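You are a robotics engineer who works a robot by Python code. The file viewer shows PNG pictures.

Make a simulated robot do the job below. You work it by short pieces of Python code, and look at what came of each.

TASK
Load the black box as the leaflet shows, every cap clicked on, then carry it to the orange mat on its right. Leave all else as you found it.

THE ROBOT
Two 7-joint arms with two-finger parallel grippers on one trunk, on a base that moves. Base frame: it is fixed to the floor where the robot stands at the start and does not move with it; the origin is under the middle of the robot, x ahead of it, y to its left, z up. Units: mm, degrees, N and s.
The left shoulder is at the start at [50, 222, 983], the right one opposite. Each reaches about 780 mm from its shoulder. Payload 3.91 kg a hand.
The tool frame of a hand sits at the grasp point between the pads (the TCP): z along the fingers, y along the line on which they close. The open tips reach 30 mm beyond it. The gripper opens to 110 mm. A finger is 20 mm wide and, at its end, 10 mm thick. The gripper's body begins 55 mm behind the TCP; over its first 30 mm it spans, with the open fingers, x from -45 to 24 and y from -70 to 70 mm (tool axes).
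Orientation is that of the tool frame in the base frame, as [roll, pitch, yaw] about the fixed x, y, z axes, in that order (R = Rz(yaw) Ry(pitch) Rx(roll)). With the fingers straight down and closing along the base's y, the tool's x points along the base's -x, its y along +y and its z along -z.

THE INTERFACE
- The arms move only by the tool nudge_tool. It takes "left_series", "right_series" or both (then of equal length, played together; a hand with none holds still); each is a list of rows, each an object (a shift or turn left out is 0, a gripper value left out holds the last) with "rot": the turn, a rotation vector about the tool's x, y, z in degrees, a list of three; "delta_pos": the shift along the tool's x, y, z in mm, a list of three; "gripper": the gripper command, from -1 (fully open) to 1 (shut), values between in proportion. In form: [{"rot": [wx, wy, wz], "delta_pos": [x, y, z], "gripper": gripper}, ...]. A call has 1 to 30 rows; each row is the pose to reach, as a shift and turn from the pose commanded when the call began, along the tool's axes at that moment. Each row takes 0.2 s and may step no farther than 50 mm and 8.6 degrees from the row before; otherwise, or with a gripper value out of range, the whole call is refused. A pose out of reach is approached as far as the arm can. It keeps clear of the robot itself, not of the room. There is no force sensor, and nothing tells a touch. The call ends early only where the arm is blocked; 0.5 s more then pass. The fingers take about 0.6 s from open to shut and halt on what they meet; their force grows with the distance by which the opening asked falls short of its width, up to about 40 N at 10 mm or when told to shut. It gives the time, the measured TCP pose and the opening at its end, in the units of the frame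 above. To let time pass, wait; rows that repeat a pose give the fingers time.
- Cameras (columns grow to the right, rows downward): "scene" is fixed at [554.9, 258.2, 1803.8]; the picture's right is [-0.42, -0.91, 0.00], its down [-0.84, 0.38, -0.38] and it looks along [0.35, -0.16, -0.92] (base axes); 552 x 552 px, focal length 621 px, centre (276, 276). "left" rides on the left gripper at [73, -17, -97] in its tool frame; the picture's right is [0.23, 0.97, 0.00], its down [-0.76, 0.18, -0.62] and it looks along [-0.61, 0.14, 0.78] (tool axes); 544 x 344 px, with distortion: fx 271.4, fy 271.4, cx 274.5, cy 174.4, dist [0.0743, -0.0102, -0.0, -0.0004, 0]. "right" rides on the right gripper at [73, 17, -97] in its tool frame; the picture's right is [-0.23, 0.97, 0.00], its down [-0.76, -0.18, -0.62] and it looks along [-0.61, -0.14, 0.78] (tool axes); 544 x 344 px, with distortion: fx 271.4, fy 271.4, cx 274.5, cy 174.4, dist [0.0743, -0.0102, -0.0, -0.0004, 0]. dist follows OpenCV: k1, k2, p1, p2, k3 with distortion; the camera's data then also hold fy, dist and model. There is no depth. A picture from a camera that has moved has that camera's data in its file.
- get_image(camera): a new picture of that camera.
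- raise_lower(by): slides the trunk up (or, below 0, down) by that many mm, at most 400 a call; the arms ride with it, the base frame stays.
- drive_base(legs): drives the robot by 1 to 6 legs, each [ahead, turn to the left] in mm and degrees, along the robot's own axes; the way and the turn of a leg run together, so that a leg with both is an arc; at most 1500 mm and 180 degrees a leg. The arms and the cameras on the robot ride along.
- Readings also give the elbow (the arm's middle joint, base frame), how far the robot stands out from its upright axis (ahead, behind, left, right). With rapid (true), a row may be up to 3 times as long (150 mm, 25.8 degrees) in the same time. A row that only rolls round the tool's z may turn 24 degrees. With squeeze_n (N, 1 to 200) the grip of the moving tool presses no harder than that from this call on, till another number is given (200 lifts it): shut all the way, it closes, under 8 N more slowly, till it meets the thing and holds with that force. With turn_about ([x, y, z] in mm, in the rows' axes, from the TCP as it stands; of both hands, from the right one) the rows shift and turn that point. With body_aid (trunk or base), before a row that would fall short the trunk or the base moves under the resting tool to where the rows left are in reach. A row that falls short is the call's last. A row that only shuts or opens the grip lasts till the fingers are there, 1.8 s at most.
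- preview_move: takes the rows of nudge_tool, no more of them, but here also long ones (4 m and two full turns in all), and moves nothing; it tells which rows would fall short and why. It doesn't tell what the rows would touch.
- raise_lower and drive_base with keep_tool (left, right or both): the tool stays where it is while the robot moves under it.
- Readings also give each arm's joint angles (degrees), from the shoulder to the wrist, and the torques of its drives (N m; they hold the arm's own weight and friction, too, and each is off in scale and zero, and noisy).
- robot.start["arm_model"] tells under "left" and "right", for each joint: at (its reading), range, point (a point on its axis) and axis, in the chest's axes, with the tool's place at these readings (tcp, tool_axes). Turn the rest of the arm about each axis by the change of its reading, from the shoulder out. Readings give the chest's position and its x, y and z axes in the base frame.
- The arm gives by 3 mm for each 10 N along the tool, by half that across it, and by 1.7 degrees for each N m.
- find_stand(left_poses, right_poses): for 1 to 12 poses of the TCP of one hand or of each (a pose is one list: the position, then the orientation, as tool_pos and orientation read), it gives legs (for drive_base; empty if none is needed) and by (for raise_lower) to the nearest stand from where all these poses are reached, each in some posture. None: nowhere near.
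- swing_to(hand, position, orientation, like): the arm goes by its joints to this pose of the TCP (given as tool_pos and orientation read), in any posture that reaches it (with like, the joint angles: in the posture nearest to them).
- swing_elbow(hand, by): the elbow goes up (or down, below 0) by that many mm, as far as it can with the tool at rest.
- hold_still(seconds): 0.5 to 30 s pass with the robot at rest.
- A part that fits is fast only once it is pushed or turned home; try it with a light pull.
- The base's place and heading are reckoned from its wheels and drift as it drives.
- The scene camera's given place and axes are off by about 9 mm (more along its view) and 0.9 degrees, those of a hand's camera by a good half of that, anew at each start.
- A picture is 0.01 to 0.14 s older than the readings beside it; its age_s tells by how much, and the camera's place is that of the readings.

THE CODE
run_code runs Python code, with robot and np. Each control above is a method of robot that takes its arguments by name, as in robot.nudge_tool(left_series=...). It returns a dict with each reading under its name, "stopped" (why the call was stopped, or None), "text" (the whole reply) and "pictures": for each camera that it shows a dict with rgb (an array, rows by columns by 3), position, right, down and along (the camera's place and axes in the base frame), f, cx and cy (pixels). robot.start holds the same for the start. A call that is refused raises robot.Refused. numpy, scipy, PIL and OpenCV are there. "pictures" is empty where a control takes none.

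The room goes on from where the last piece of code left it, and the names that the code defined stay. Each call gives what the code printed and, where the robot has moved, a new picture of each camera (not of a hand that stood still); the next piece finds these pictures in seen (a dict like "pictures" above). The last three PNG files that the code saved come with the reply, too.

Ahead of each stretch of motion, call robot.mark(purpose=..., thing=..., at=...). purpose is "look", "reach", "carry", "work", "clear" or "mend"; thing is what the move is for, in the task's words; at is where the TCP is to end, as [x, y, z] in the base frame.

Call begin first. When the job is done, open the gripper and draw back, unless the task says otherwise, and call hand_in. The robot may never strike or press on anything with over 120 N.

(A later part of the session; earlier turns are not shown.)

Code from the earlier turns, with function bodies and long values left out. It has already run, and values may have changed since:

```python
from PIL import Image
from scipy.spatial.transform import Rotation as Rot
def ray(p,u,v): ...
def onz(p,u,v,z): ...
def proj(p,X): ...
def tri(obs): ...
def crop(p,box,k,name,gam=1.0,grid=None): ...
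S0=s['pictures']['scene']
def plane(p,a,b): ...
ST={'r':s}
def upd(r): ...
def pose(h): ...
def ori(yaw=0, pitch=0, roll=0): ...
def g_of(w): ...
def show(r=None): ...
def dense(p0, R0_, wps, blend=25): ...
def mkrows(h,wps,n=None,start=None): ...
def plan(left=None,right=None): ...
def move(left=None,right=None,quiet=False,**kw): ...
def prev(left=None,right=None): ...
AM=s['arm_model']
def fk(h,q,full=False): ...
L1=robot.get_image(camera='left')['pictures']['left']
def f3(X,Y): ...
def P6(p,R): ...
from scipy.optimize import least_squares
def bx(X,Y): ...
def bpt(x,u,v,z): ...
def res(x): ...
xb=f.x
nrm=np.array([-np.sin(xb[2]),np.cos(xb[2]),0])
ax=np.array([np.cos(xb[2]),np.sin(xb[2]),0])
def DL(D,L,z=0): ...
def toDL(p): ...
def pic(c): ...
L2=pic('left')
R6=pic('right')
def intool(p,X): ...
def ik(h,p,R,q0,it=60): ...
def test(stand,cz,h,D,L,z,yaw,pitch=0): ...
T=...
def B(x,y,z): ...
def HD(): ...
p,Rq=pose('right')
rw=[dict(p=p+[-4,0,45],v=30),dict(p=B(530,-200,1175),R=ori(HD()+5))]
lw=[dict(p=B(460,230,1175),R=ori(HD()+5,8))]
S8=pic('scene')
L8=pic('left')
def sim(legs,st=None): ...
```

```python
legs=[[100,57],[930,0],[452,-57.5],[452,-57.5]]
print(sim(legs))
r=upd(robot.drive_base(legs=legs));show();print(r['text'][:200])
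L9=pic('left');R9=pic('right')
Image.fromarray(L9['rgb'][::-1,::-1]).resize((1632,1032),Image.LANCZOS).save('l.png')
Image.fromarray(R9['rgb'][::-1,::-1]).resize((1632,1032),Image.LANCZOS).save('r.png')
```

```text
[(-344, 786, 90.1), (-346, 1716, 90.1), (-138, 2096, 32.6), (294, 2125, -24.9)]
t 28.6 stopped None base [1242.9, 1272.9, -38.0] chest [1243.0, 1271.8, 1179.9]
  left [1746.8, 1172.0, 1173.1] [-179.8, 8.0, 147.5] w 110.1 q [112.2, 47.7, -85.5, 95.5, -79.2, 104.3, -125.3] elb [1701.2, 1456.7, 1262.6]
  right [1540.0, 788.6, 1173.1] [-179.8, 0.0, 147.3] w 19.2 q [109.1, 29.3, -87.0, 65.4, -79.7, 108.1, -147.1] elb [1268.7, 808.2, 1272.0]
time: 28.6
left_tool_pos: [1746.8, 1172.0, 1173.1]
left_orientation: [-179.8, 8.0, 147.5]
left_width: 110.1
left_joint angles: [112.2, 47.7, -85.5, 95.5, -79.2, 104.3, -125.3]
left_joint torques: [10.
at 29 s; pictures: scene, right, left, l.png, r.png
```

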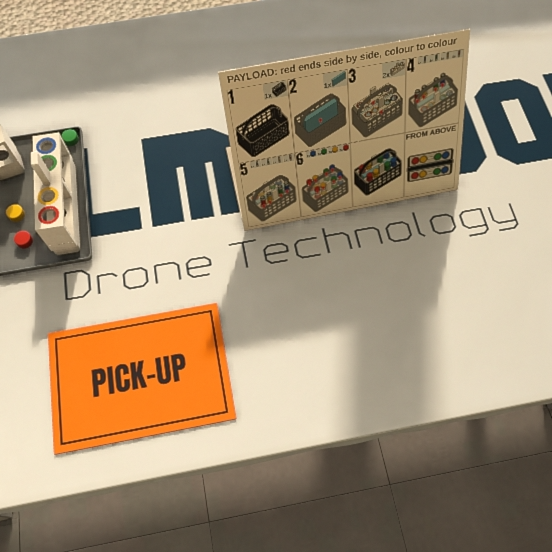

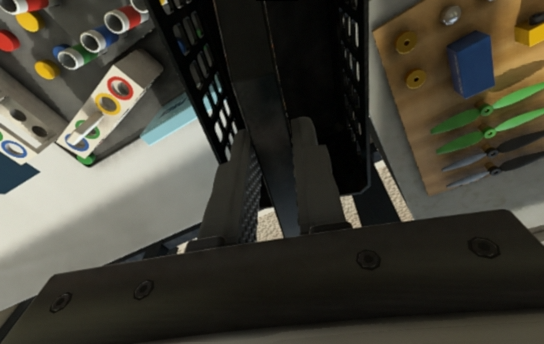

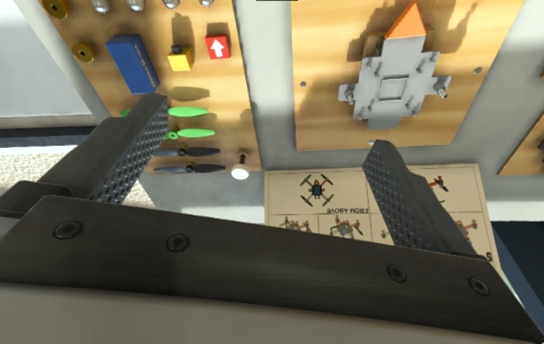

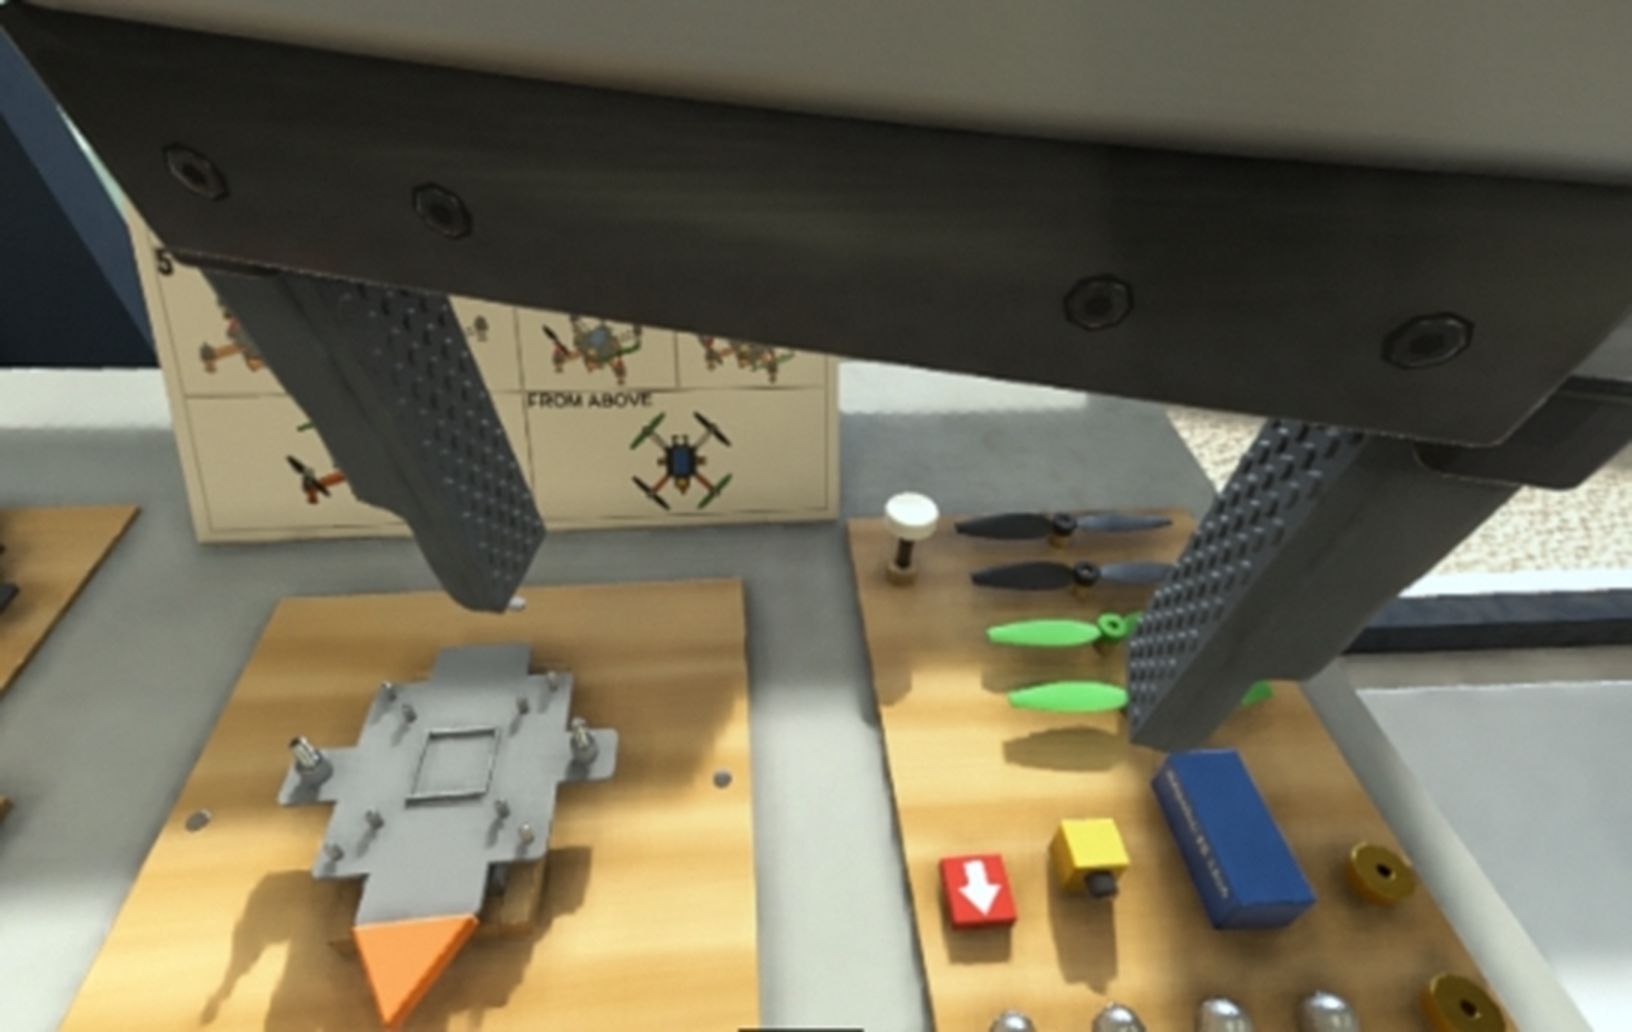

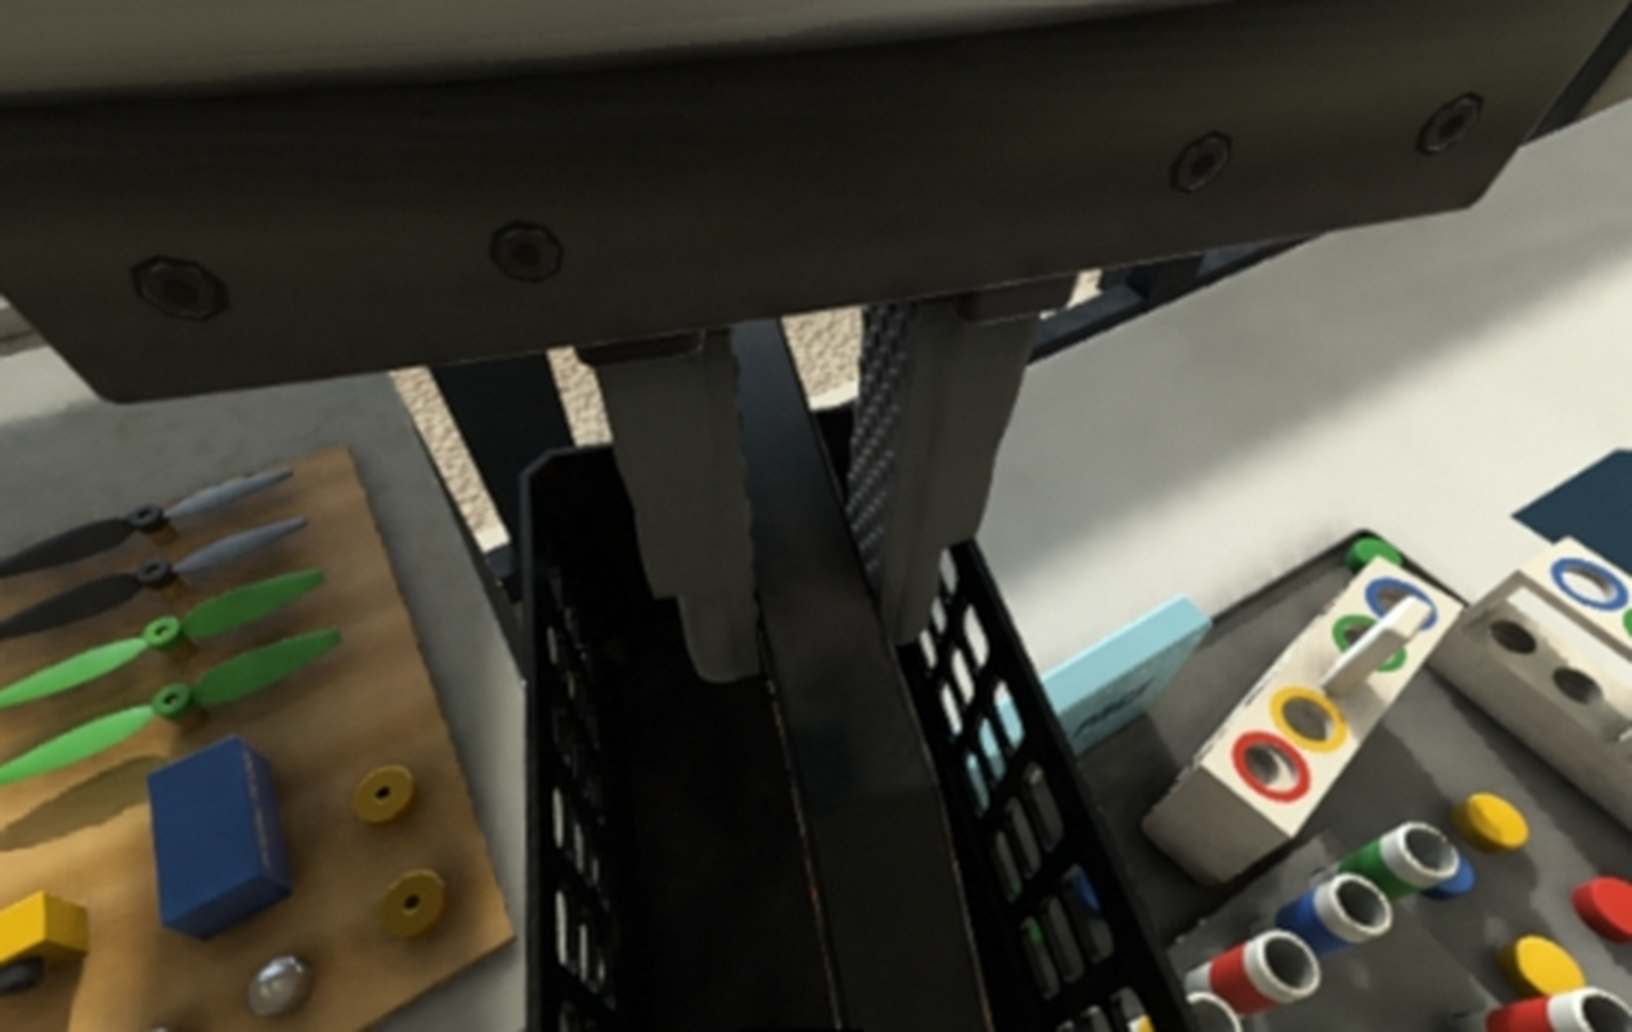

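```python
for n_,a,b in [('disc',(1385,870),(382,792)),('disc2',(1465,1005),(411,901)),('prop',(1113,626),(162,631)),('board',(1190,510),(350,447))]:
    X,e=tri([(L9,*f3(*a)),(R9,*f3(*b))]);print(n_,toDL(X),e)
zb=890
print('board near corner',toDL(onz(R9,*f3(512,938),zb)),'bench side',toDL(onz(R9,*f3(525,680),zb-10)),toDL(onz(R9,*f3(390,372),zb-10)))
print('blue ring',toDL(onz(R9,*f3(1590,585),866)),toDL([1309.7,363.1,866]),'green',toDL(onz(R9,*f3(1375,548),781)),toDL([1383.9,323.9,779]),'yel',toDL(onz(R9,*f3(1497,820),781)),toDL([1263.3,468.4,781]))
print('base',toDL([1242.9,1272.9,0]))
print(toDL(onz(L2,199,168,880)),toDL(onz(L2,298,221,880)))
```

```text
disc [ 879.3 1865.4  874.8] [0.7, 0.7]
disc2 [ 825.4 1867.1  873.1] [1.4, 1.4]
prop [1025.6 1936.3  877.9] [0.6, 0.6]
board [1140.5 1826.4  854.2] [0.3, 0.3]
board near corner [ 779.8 1832.9  890. ] bench side [ 894.4 1789.2  880. ] [1167.3 1782.8  880. ]
blue ring [ 639.2 1257.5  866. ] [ 587.9 1263.2  866. ] green [ 729.2 1238.1  781. ] [ 669.1 1242.1  779. ] yel [ 578.9 1354.1  781. ] [ 518.5 1355.   781. ]
base [ 313.6 2133.2    0. ]
[ 641.4 1761.7  880. ] [ 628.5 2618.6  880. ]
at 29 s; pictures: none, as the robot has not moved
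```

```python
def stand_of(r):
    if r.get('legs') is None: return None
    return (sim(r['legs'])[-1] if r['legs'] else 'here'),r['by']
def YT(y,p=0,r=0): return ori(y-13.3,p,r)
sets=dict(a=[(729,1238,805,0,0)],b=[(729,1238,805,0,0),(320,1490,900,-90,0)],c=[(575,1262,935,0,0),(320,1490,900,-90,0),(715,1560,900,-90,0),(510,1590,890,0,0)],d=[(729,1238,805,-90,20),(575,1262,935,0,0),(320,1490,900,-90,0),(715,1560,900,-90,0),(510,1590,890,0,0)],e=[(575,1290,935,0,0)])
for k,v in sets.items():
    r=robot.find_stand(left_poses=[P6(DL(*x[:3]),YT(*x[3:])) for x in v]);print(k,stand_of(r))
T=dict(green=(669,1242,805,0),green20=(669,1242,805,-90,20),rack1=(518,1264,935,0),rack1Up=(518,1264,1080,0),pack=(660,1550,900,-90),packUp=(660,1550,1050,-90),tube=(455,1590,890,0),tubeUp=(455,1590,1050,0),tube2=(525,1590,890,0),capnear=(660,1590,805,0),box=(230,1490,900,-90),boxUp=(230,1560,1090,-90),boxn=(310,1630,900,-90))
for stand,cz in (((375,1955,-115),1120),((375,1955,-120),1120),((375,1955,-120),1180)):
    print(stand,cz,{k:(round(b[0]),int(b[2]),round(b[1][6])) for k,v in T.items() for b in [test(stand,cz,'left',*v)]})
```

```text
a None
b None
c ((387, 1934, -114.7), -200.0)
d ((387, 1934, -114.7), -200.0)
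e ((387, 1934, -114.7), -100.0)
(375, 1955, -115) 1120 {'green': (-12, 4, -99), 'green20': (11, 7, -161), 'rack1': (23, 6, -62), 'rack1Up': (11, 6, -69), 'pack': (15, 4, -134), 'packUp': (9, 6, -134), 'tube': (7, 4, 4), 'tubeUp': (12, 4, 5), 'tube2': (3, 4, -9), 'capnear': (13, 4, -36), 'box': (26, 6, -92), 'boxUp': (18, 6, -83), 'boxn': (20, 4, -64)}
(375, 1955, -120) 1120 {'green': (13, 4, -95), 'green20': (13, 7, -159), 'rack1': (23, 6, -59), 'rack1Up': (11, 6, -64), 'pack': (13, 4, -137), 'packUp': (14, 6, -138), 'tube': (3, 4, 6), 'tubeUp': (8, 4, 8), 'tube2': (-7, 4, -9), 'capnear': (11, 4, -37), 'box': (26, 6, -89), 'boxUp': (18, 6, -80), 'boxn': (15, 4, -61)}
(375, 1955, -120) 1180 {'green': (-16, 4, -102), 'green20': (9, 7, -163), 'rack1': (31, 6, -60), 'rack1Up': (16, 6, -61), 'pack': (16, 4, -134), 'packUp': (14, 4, -138), 'tube': (6, 4, 6), 'tubeUp': (4, 4, 7), 'tube2': (3, 4, -7), 'capnear': (19, 4, -28), 'box': (32, 6, -90), 'boxUp': (19, 6, -76), 'boxn': (18, 4, -62)}
at 29 s; pictures: scene
```

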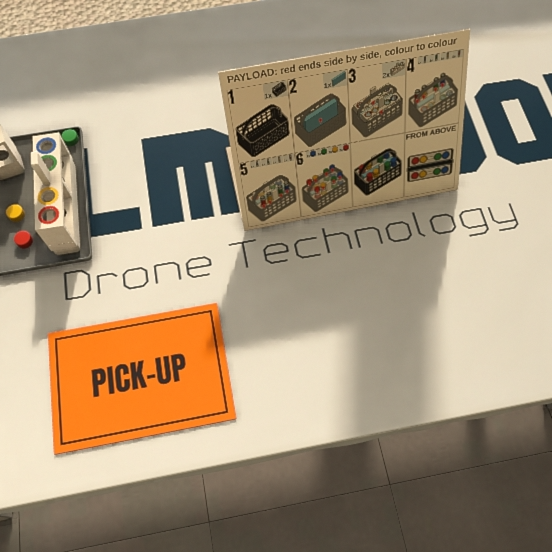

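```python
f=least_squares(lambda x:np.array(sim([[40,x[0]],[x[1],0],[50,-90.3-x[0]]])[-1][:2])-[396,1938],[-40,130],diff_step=.05)
legs=[[40,float(f.x[0])],[float(f.x[1]),0],[50,float(-90.3-f.x[0])]];print(legs,sim(legs))
r=upd(robot.drive_base(legs=legs));show()
L10=pic('left');R10=pic('right')
Image.fromarray(L10['rgb'][::-1,::-1]).resize((1632,1032),Image.LANCZOS).save('l.png')
Image.fromarray(R10['rgb'][::-1,::-1]).resize((1632,1032),Image.LANCZOS).save('r.png')
```

```text
[[40, -40.61538461538461], [131.16666666666666, 0], [50, -49.684615384615384]] [(341, 2106, -65.3), (396, 1986, -65.3), (396, 1938, -115.0)]
t 33.6 stopped stopped in leg 3: the robot was blocked; the commanded pose is now the measured one base [1294.0, 1109.6, -77.8] chest [1289.9, 1107.1, 1180.8]
  left [1612.9, 708.7, 1173.7] [-179.9, 8.0, 107.8] w 110.1 q [112.2, 47.8, -85.5, 95.5, -79.2, 104.4, -125.2] elb [1761.6, 956.2, 1262.0]
  right [1210.8, 546.1, 1171.2] [-179.9, -0.1, 107.5] w 19.2 q [109.0, 29.3, -87.0, 65.4, -79.8, 108.0, -147.1] elb [1011.2, 733.6, 1270.6]
at 34 s; pictures: scene, right, left, l.png, r.png
```

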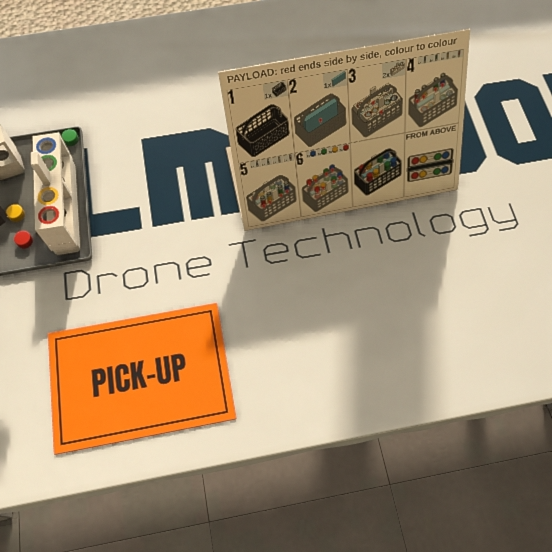

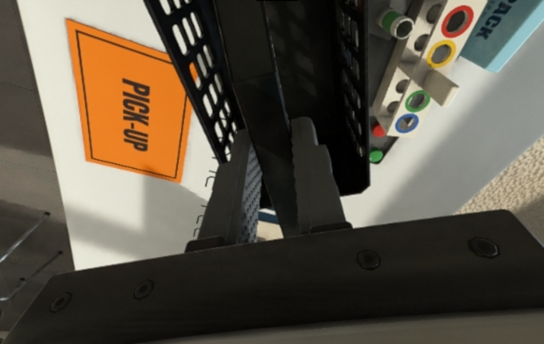

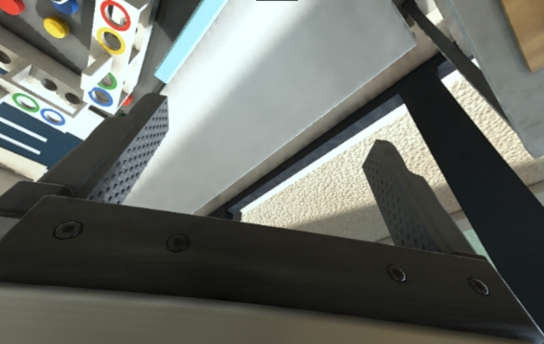

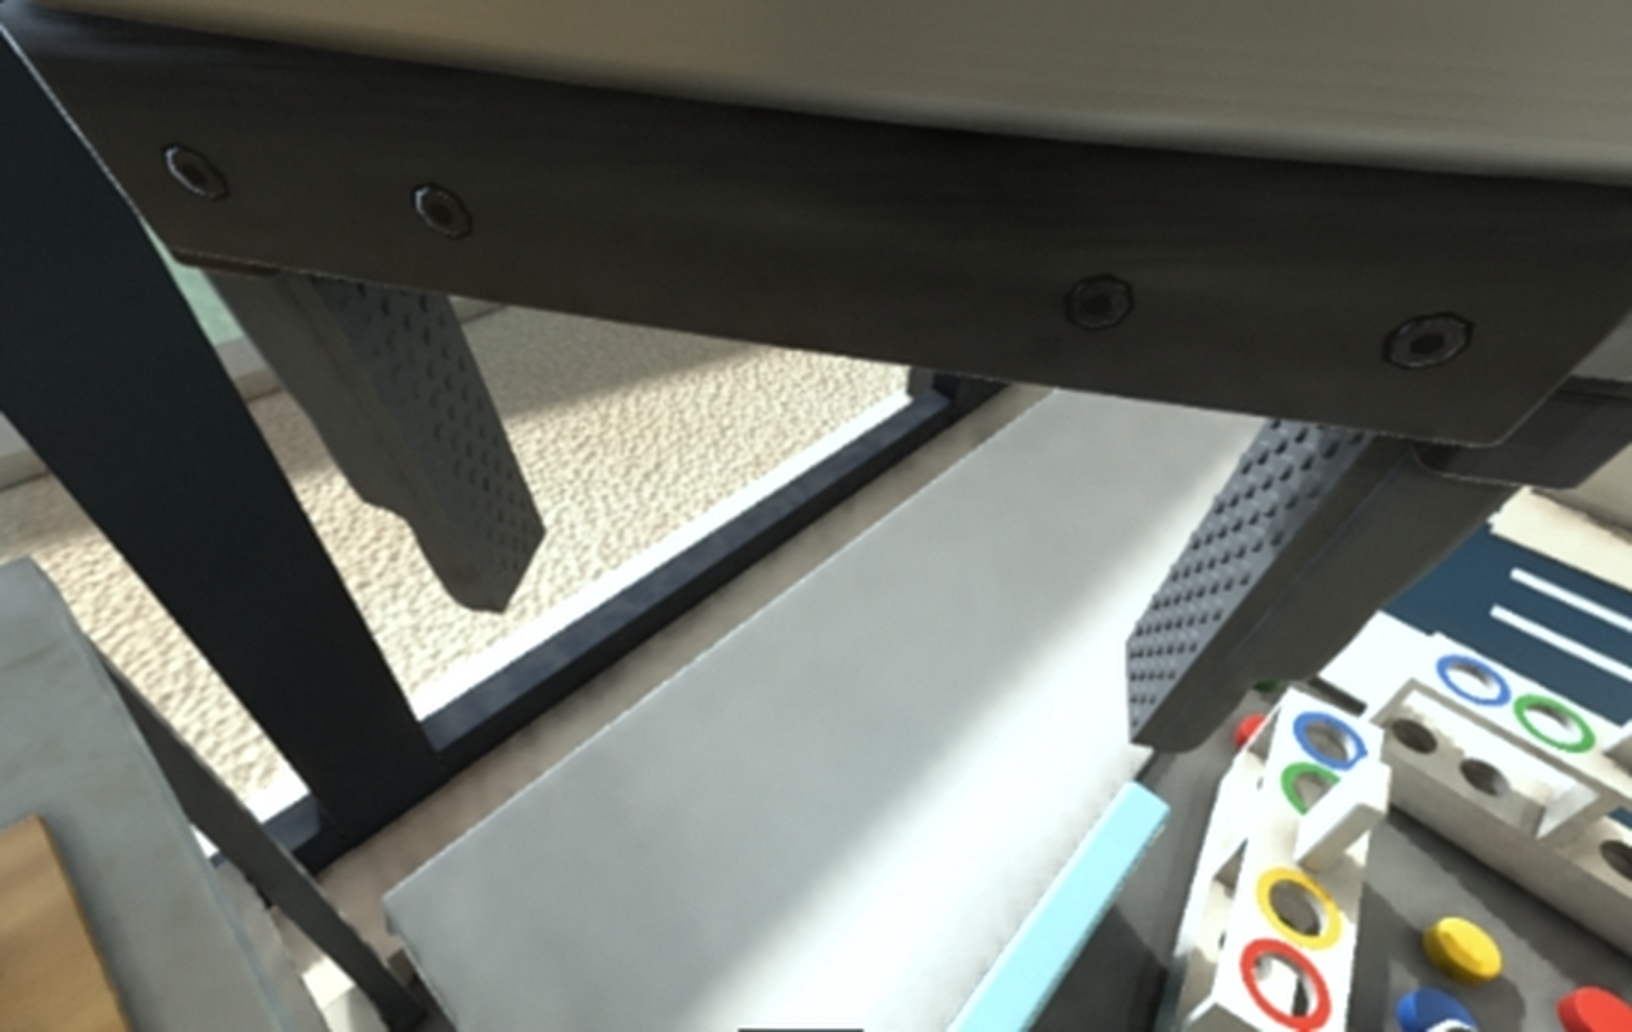

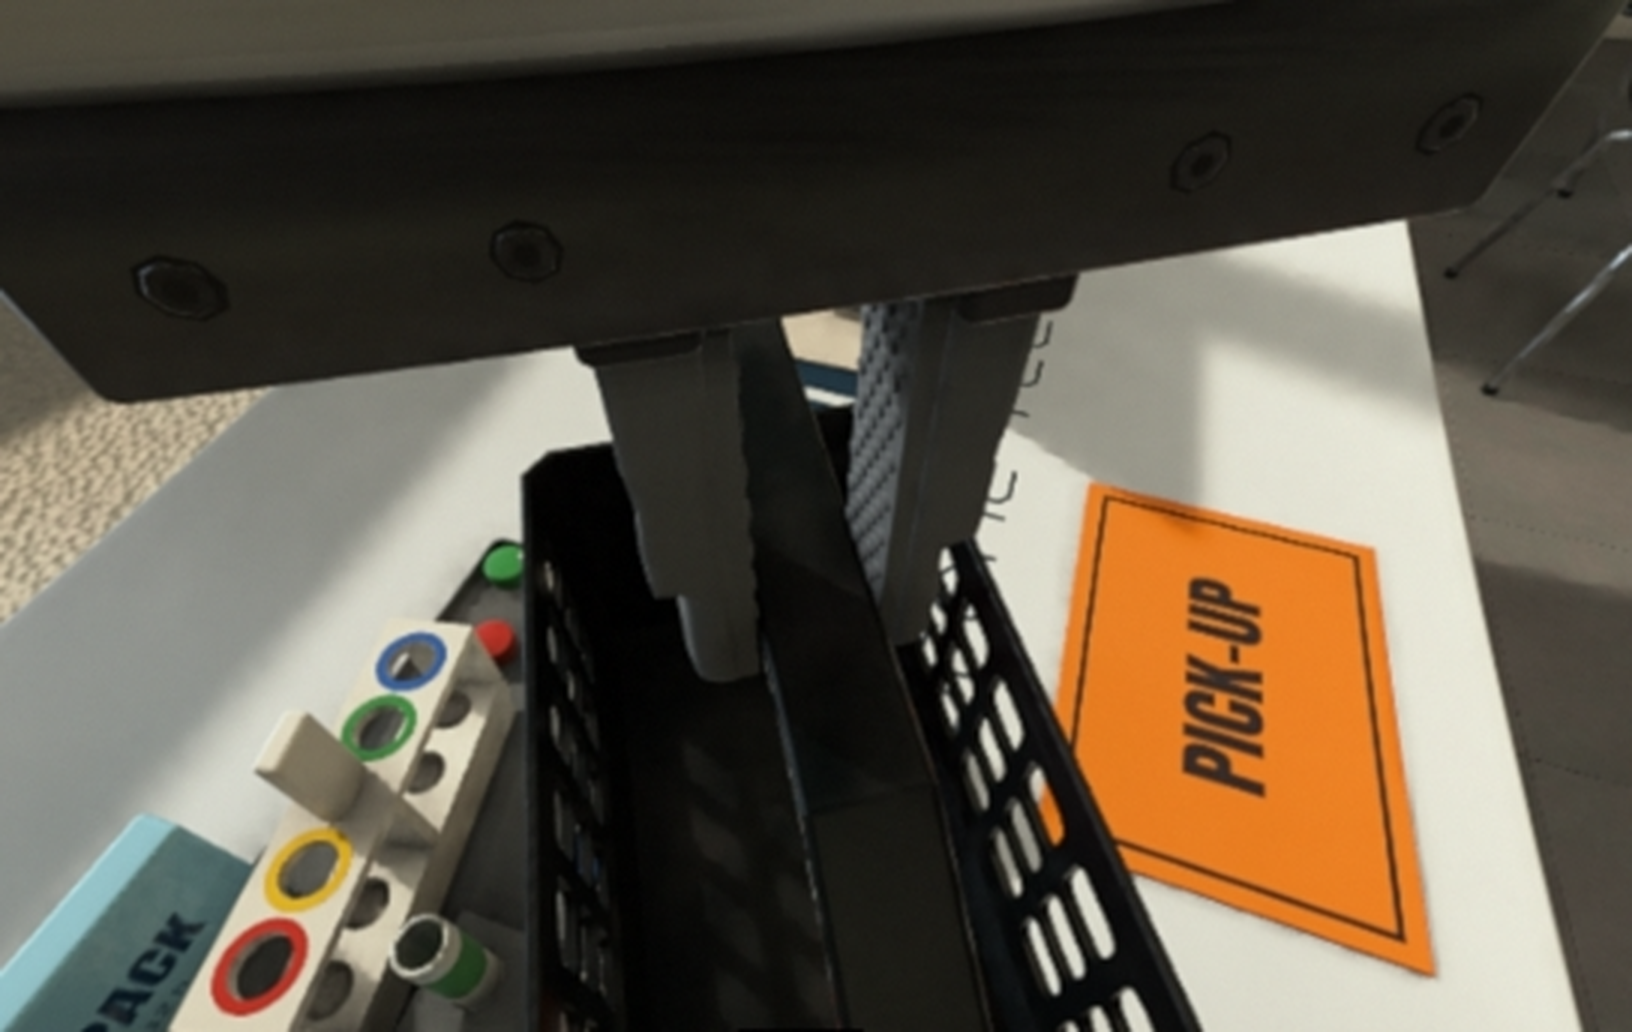

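```python
print(r['text'])
def rel(X):
    b=ST['r']['robot x, y, heading'];c,sn=np.cos(np.radians(b[2])),np.sin(np.radians(b[2]));d=np.array(X[:2])-b[:2]
    return np.array([c*d[0]+sn*d[1],-sn*d[0]+c*d[1],X[2]])
for n_,q,old in [('matBL',(1405,940),[825.8,512.9,765]),('matBR',(1357,557),onz(S0,226.7,411.5,765)),('matTR',(1106,498),[930.4,210.4,765])]:
    print(n_,toDL(onz(R10,*f3(*q),766)),toDL(old))
print('front edge',toDL(onz(R10,*f3(1578,1030),765)),toDL(onz(R10,*f3(1408,222),765)))
print('table back corner',toDL(onz(L10,*f3(385,897),765)),toDL(onz(L10,*f3(1055,390),765)))
for z in(845,): print('bench side',toDL(onz(L10,*f3(30,560),z)),toDL(onz(L10,*f3(280,1030),z)))
print('bench leg foot',toDL(onz(L10,*f3(405,1025),0)))
for k,p in (('L1',L1),('L2',L2),('L8',L8)):
    pass
crop(L2,(180,60,380,230),7,'a.png',0.6,10)
crop(L1,(280,130,420,220),9,'b.png',0.6,10)
```

```text
time: 33.6
left_tool_pos: [1612.9, 708.7, 1173.7]
left_orientation: [-179.9, 8.0, 107.8]
left_width: 110.1
left_joint angles: [112.2, 47.8, -85.5, 95.5, -79.2, 104.4, -125.2]
left_joint torques: [11.26, -1.45, 5.77, -1.35, -0.11, -0.02, 0.05]
left_elbow: [1761.6, 956.2, 1262.0]
right_tool_pos: [1210.8, 546.1, 1171.2]
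right_orientation: [-179.9, -0.1, 107.5]
right_width: 19.2
right_joint angles: [109.0, 29.3, -87.0, 65.4, -79.8, 108.0, -147.1]
right_joint torques: [15.91, -1.52, 7.47, 0.29, -0.05, -0.01, -0.03]
right_elbow: [1011.2, 733.6, 1270.6]
trunk travel left (down, up): [-423.0, 60.0]
robot x, y, heading: [1294.0, 1109.6, -77.8]
stands out: [579.0, 293.0, 493.0, 414.0]
chest position: [1289.9, 1107.1, 1180.8]
chest axes: [[0.2131, -0.977, -0.0004], [0.977, 0.2131, 0.0002], [-0.0001, -0.0004, 1.0]]
stopped in leg 3: the robot was blocked; the commanded pose is now the measured one
matBL [ 152.7 1292.1  766. ] [  82.5 1297.7  765. ]
matBR [ 150.8 1028.4  766. ] [  75.2 1031.6  765. ]
matTR [ 326.7 1026.1  766. ] [ 253.9 1027.4  765. ]
front edge [  79.7 1307.3  765. ] [ 69.8 553.7 765. ]
table back corner [1039.7 1753.2  765. ] [1038.1 1037.9  765. ]
bench side [1347.5 1802.8  845. ] [ 972.1 1803.3  845. ]
bench leg foot [1321.2 1832.1    0. ]
at 34 s; pictures: a.png, b.png
```

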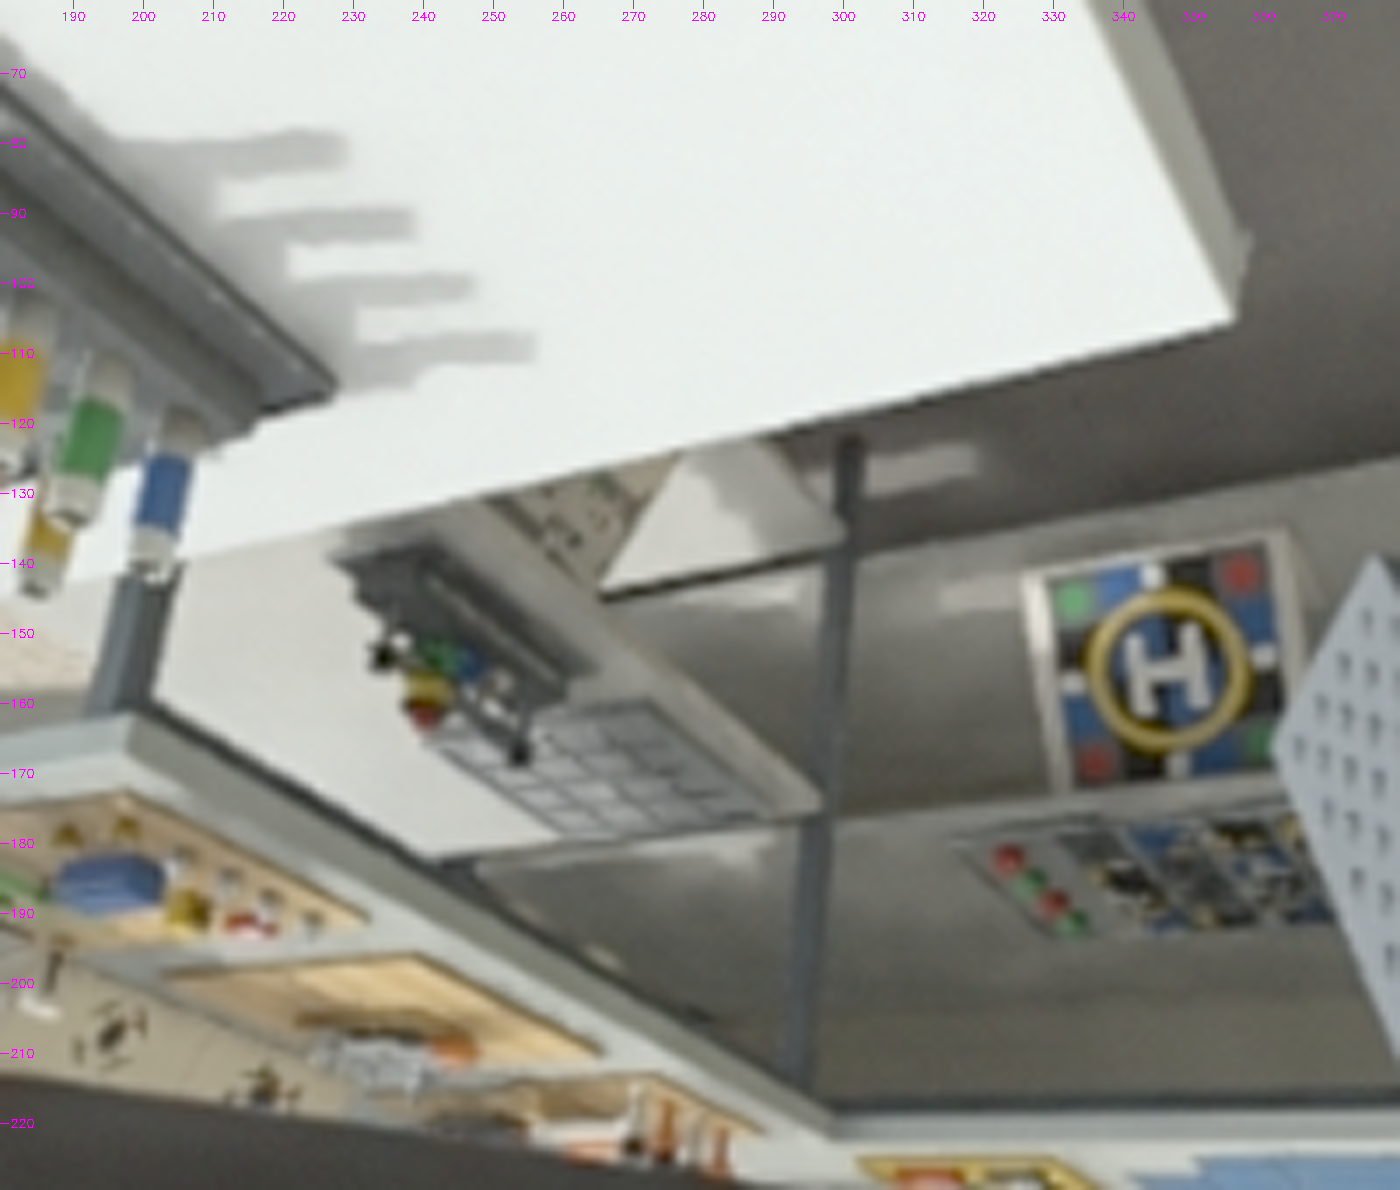

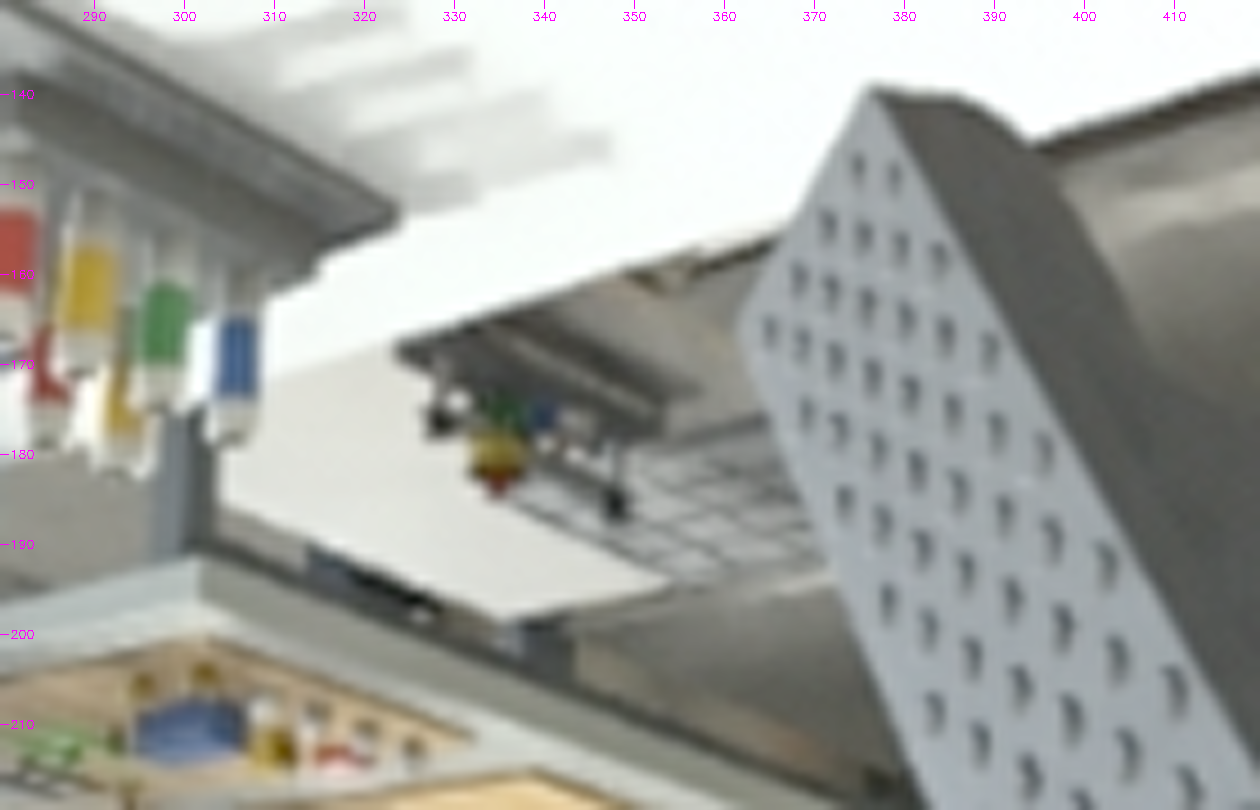

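```python
lw=[dict(p=B(375,170,1150),R=ori(HD()+175,0))]
prev(left=lw)
robot.mark(purpose='look',thing='room for the base',at=[float(x) for x in lw[0]['p']])
r=move(left=lw)
L11=pic('left')
crop(L11,(0,0,544,344),3,'l.png',0.6,50)
```

```text
every row is in reach
t 38.9 stopped None base [1294.0, 1109.7, -77.8] chest [1289.9, 1107.3, 1180.6]
  left [1542.8, 781.1, 1151.4] [-179.9, 0.1, -82.7] w 110.1 q [123.6, 46.6, -98.8, 111.1, -62.9, 96.7, 59.2] elb [1755.4, 971.7, 1298.1]
  right [1210.5, 547.1, 1171.6] [-179.9, -0.1, 107.6] w 19.2 q [109.1, 29.3, -86.9, 65.4, -79.8, 108.1, -147.2] elb [1012.5, 735.7, 1266.9]
at 39 s; pictures: scene, left, l.png
```

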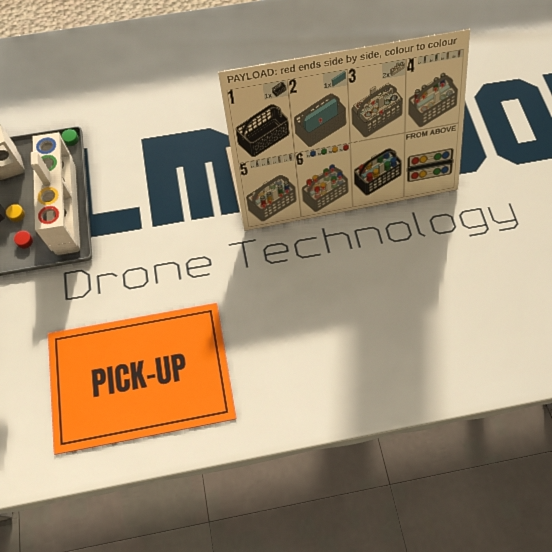

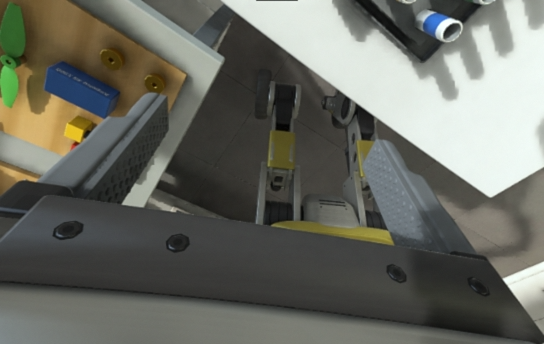

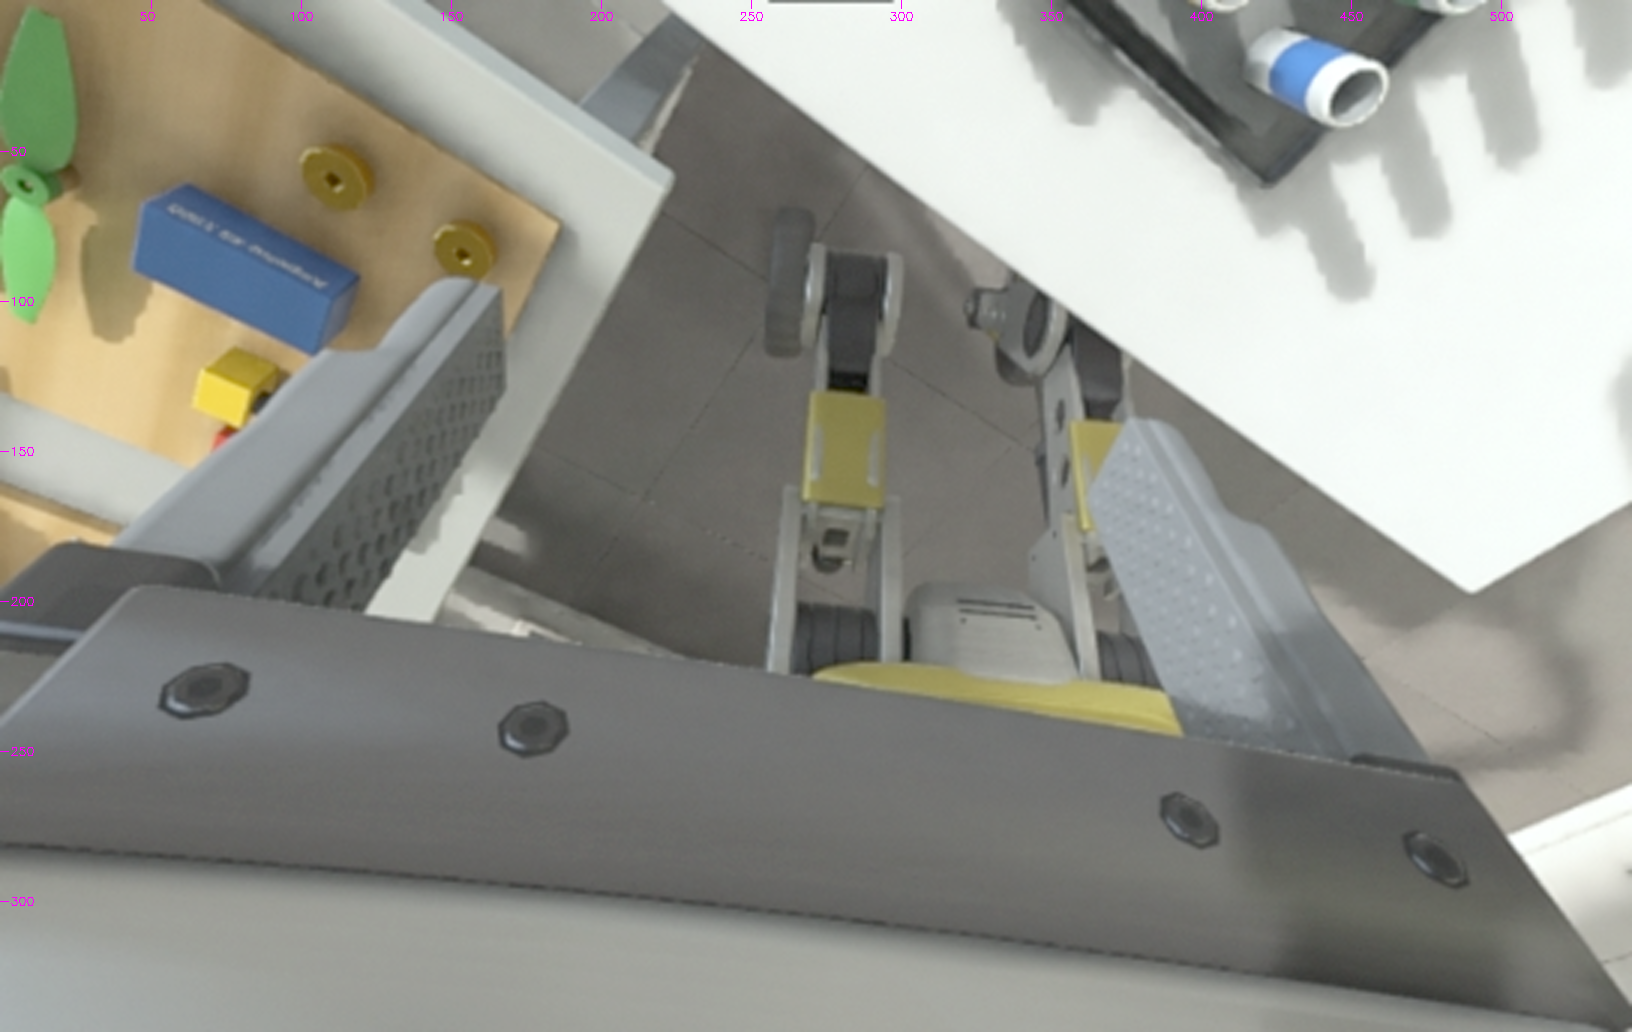

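```python
crop(L11,(235,50,415,250),7,'l.png',0.8,10)
for n_,q,zs in [('wheel front',(263,70),(80,160,400)),('wheel back',(260,118),(80,160,400)),('joint front',(285,85),(100,400,600)),('yellow front',(282,131),(300,500,600,700)),('yellow back',(281,167),(500,600,700,800)),('hip',(278,212),(700,800,900)),('caster',(276,186),(30,)),('Rthing',(323,102),(80,200,400)),('Ryellow',(358,141),(300,500,600,700)),('pelvis',(322,195),(700,800,900)),('chest',(290,221),(900,1000,1100))]:
    print(n_,[rel(onz(L11,*q,z)) for z in zs])
print('table edge',[ (rel(X),toDL(X)) for q in [(222,0),(350,95),(491,197)] for X in [onz(L11,*q,765)]])
X,e=tri([(L11,112,59),(L9,*f3(1385,870))]);print(toDL(X),e)
print('bench corner',[(toDL(X),rel(X)) for z in(845,860) for X in [onz(L11,224,59,z)]],toDL(onz(L11,146,206,850)))
```

```text
wheel front [array([ 69.5, 178.9,  80. ]), array([ 95.5, 179.3, 160. ]), array([173.4, 180.3, 400. ])]
wheel back [array([-149.8,  167.9,   80. ]), array([-108.8,  169. ,  160. ]), array([ 14.1, 172.3, 400. ])]
joint front [array([ 28.2,  79.2, 100. ]), array([138.1, 106.5, 400. ]), array([211.3, 124.7, 600. ])]
yellow front [array([-80.5,  78.6, 300. ]), array([ 31.1, 100.8, 500. ]), array([ 86.9, 111.9, 600. ]), array([142.7, 123. , 700. ])]
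yellow back [array([-108.6,   81.7,  500. ]), array([-34.1,  95.3, 600. ]), array([ 40.4, 109. , 700. ]), array([114.9, 122.6, 800. ])]
hip [array([-122.7,   91.9,  700. ]), array([-18.5, 108.6, 800. ]), array([ 85.7, 125.4, 900. ])]
caster [array([-602.9,   24.8,   30. ])]
Rthing [array([ -31.2, -105.3,   80. ]), array([ 18.1, -75.6, 200. ]), array([100.2, -26.1, 400. ])]
Ryellow [array([ -83.1, -232.9,  300. ]), array([  29., -145.,  500.]), array([  85.1, -101.1,  600. ]), array([141.2, -57.1, 700. ])]
pelvis [array([-38.8, -17.6, 700. ]), array([ 50.1,  19.1, 800. ]), array([139.1,  55.9, 900. ])]
chest [array([ 64.7,  99.1, 900. ]), array([ 175. ,  123.4, 1000. ]), array([ 285.3,  147.7, 1100. ])]
table edge [(array([381.3, 252.8, 765. ]), array([ 793.1, 1750.9,  765. ])), (array([269.8,  18.9, 765. ]), array([ 534. , 1750.8,  765. ])), (array([  71.3, -382. ,  765. ]), array([  86.7, 1757.4,  765. ]))]
[ 875.8 1867.   876.5] [3.5, 3.5]
bench corner [(array([ 755.2, 1795.8,  845. ]), array([324.4, 237.9, 845. ])), (array([ 755.4, 1790.7,  860. ]), array([329. , 235.9, 860. ]))] [ 755.2 2139.5  850. ]
at 39 s; pictures: l.png
```

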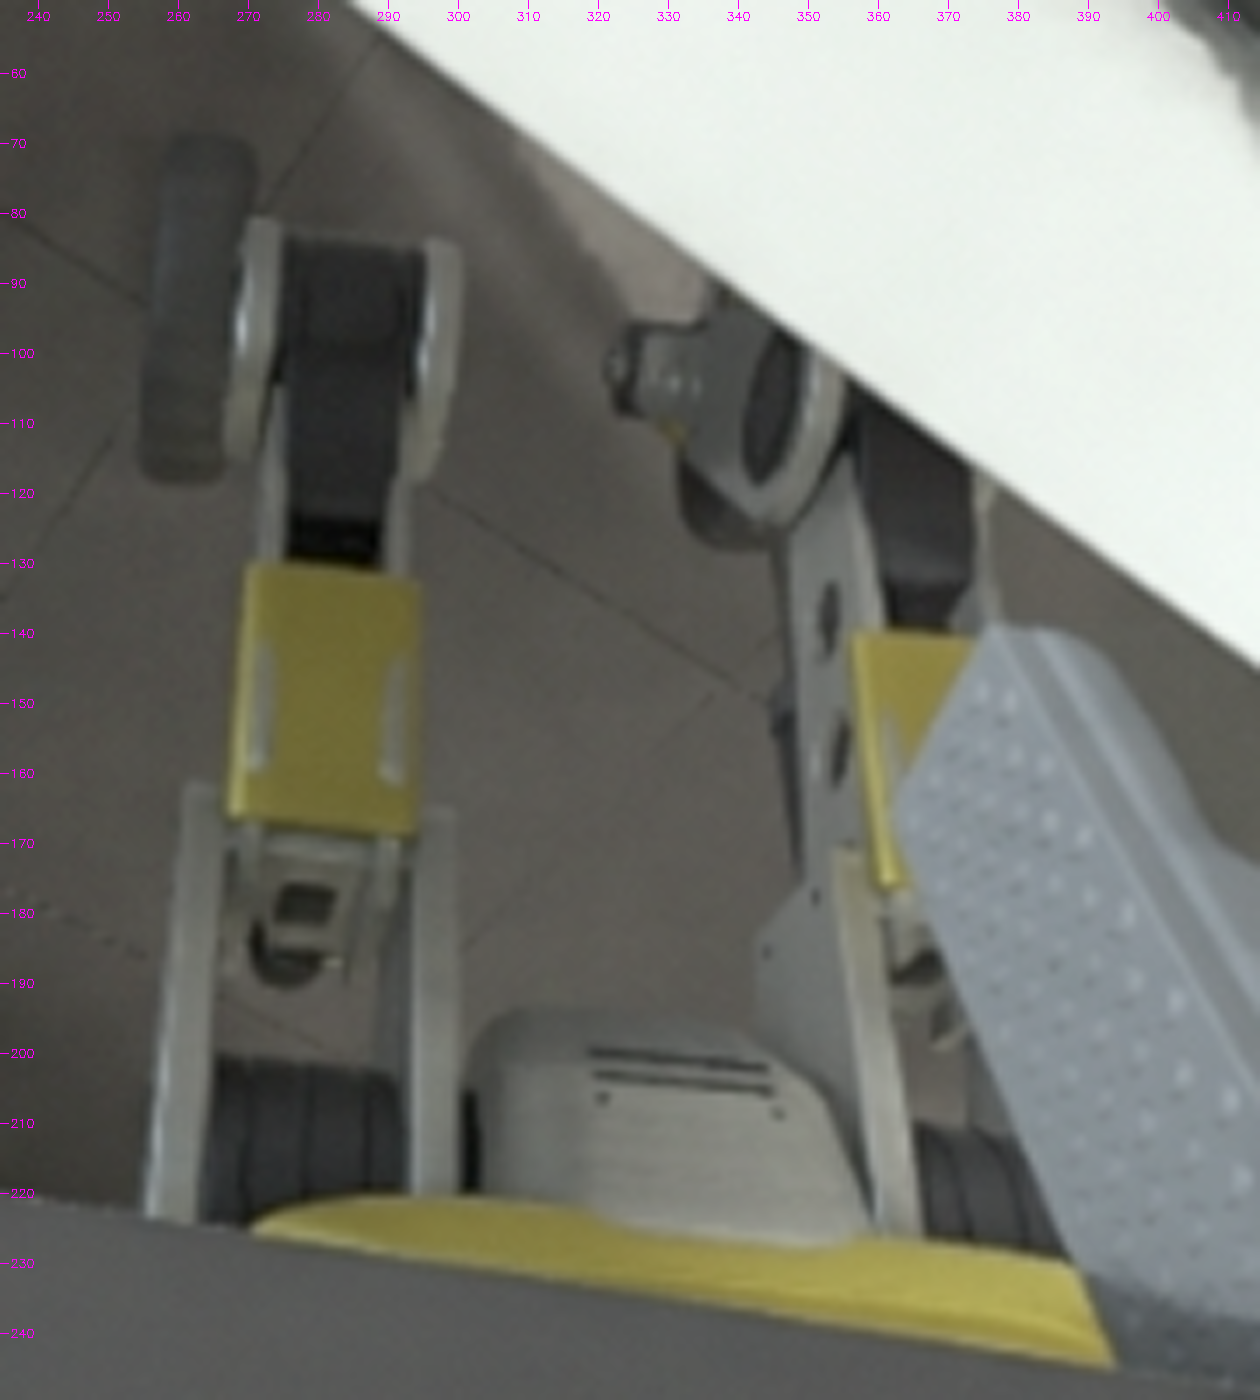

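```python
print('floor thing',[toDL(onz(L11,*q,z)) for z in (0,100,400) for q in [(157,188),(228,219)]])
for L_ in (1400,1350,1300,1270,1240,1210,1180,1150):
    o=[]
    for D_ in (500,600,740):
        r=robot.find_stand(left_poses=[P6(DL(D_,L_,900),YT(0))]);o.append(stand_of(r))
    print(L_,o)
```

```text
floor thing [array([ 739.8, 2975. ,    0. ]), array([ 254. , 2987.6,    0. ]), array([ 741.4, 2869.7,  100. ]), array([ 294.5, 2881.2,  100. ]), array([ 746.2, 2553.7,  400. ]), array([ 416.1, 2562.2,  400. ])]
1400 [((433, 1918, -94.5), -100.0), ((433, 1918, -94.5), -100.0), ((433, 1918, -94.5), -100.0)]
1350 [((401, 1986, -124.5), -100.0), ((401, 1986, -124.5), -100.0), ((433, 1918, -94.5), -100.0)]
1300 [((401, 1986, -154.5), -100.0), ((401, 1986, -154.5), -100.0), ((433, 1918, -94.5), -100.0)]
1270 [((-147, 1393, -64.5), -100.0), ((401, 1986, -154.5), -100.0), None]
1240 [((-147, 1393, -64.5), -100.0), ((401, 1986, -154.5), -100.0), None]
1210 [((-147, 1393, -79.5), -100.0), ((-150, 1225, -64.5), -100.0), None]
1180 [((-147, 1393, -79.5), -100.0), ((-150, 1225, -79.5), -100.0), None]
1150 [((-150, 1225, -64.5), -100.0), ((-150, 1225, -79.5), -100.0), None]
at 39 s; pictures: scene
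```

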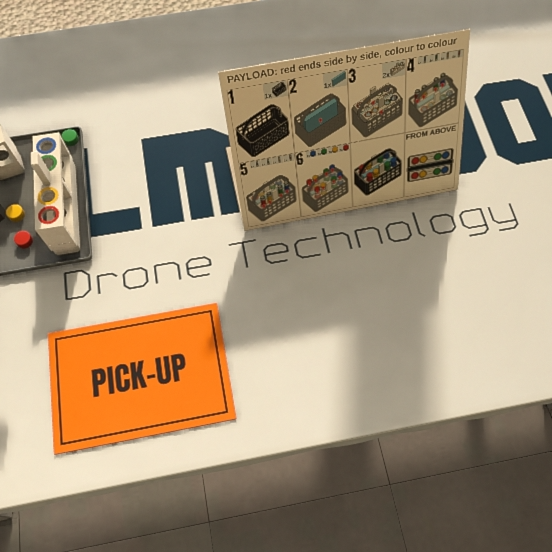

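```python
def hit(p,u,v,X0,n):
    o,d=ray(p,u,v);return o+d*((np.array(X0)-o)@n)/(d@n)
for xx in(-100,-105,-110):
    X=hit(R6,309,189,R6['tp']+R6['tR'].apply([xx,0,0]),R6['tR'].apply([1,0,0]));print(intool(R6,X),X[2])
for q in [(338,344),(343,348),(341,346.5)]:
    X=hit(S0,*q,bpt(xb,-xb[3],0,0),ax);print('pin',X[2],(X-[xb[0],xb[1],0])@nrm)
print('tray corner',toDL(onz(L11,423,61,772)),'blue tube',toDL(onz(L11,452,30,880)))
crop(S8,(370,280,450,350),14,'a.png',0.5,10)
crop(S0,(395,225,440,265),20,'b.png',0.4,10)
crop(R6,(280,160,330,215),16,'c.png',0.35,10)
```

```text
[-100.    10.9   91.1] 884.3295887343714
[-105.    10.7   96.6] 878.8046512274609
[-110.    10.5  102.1] 873.2797137205504
pin 866.5729816027396 7.552917392973637
pin 864.1651388500678 -2.1570957246673657
pin 864.6738919618936 1.6738874045639707
tray corner [ 478.1 1643.2  772. ] blue tube [ 543.4 1607.4  880. ]
at 39 s; pictures: a.png, b.png, c.png
```

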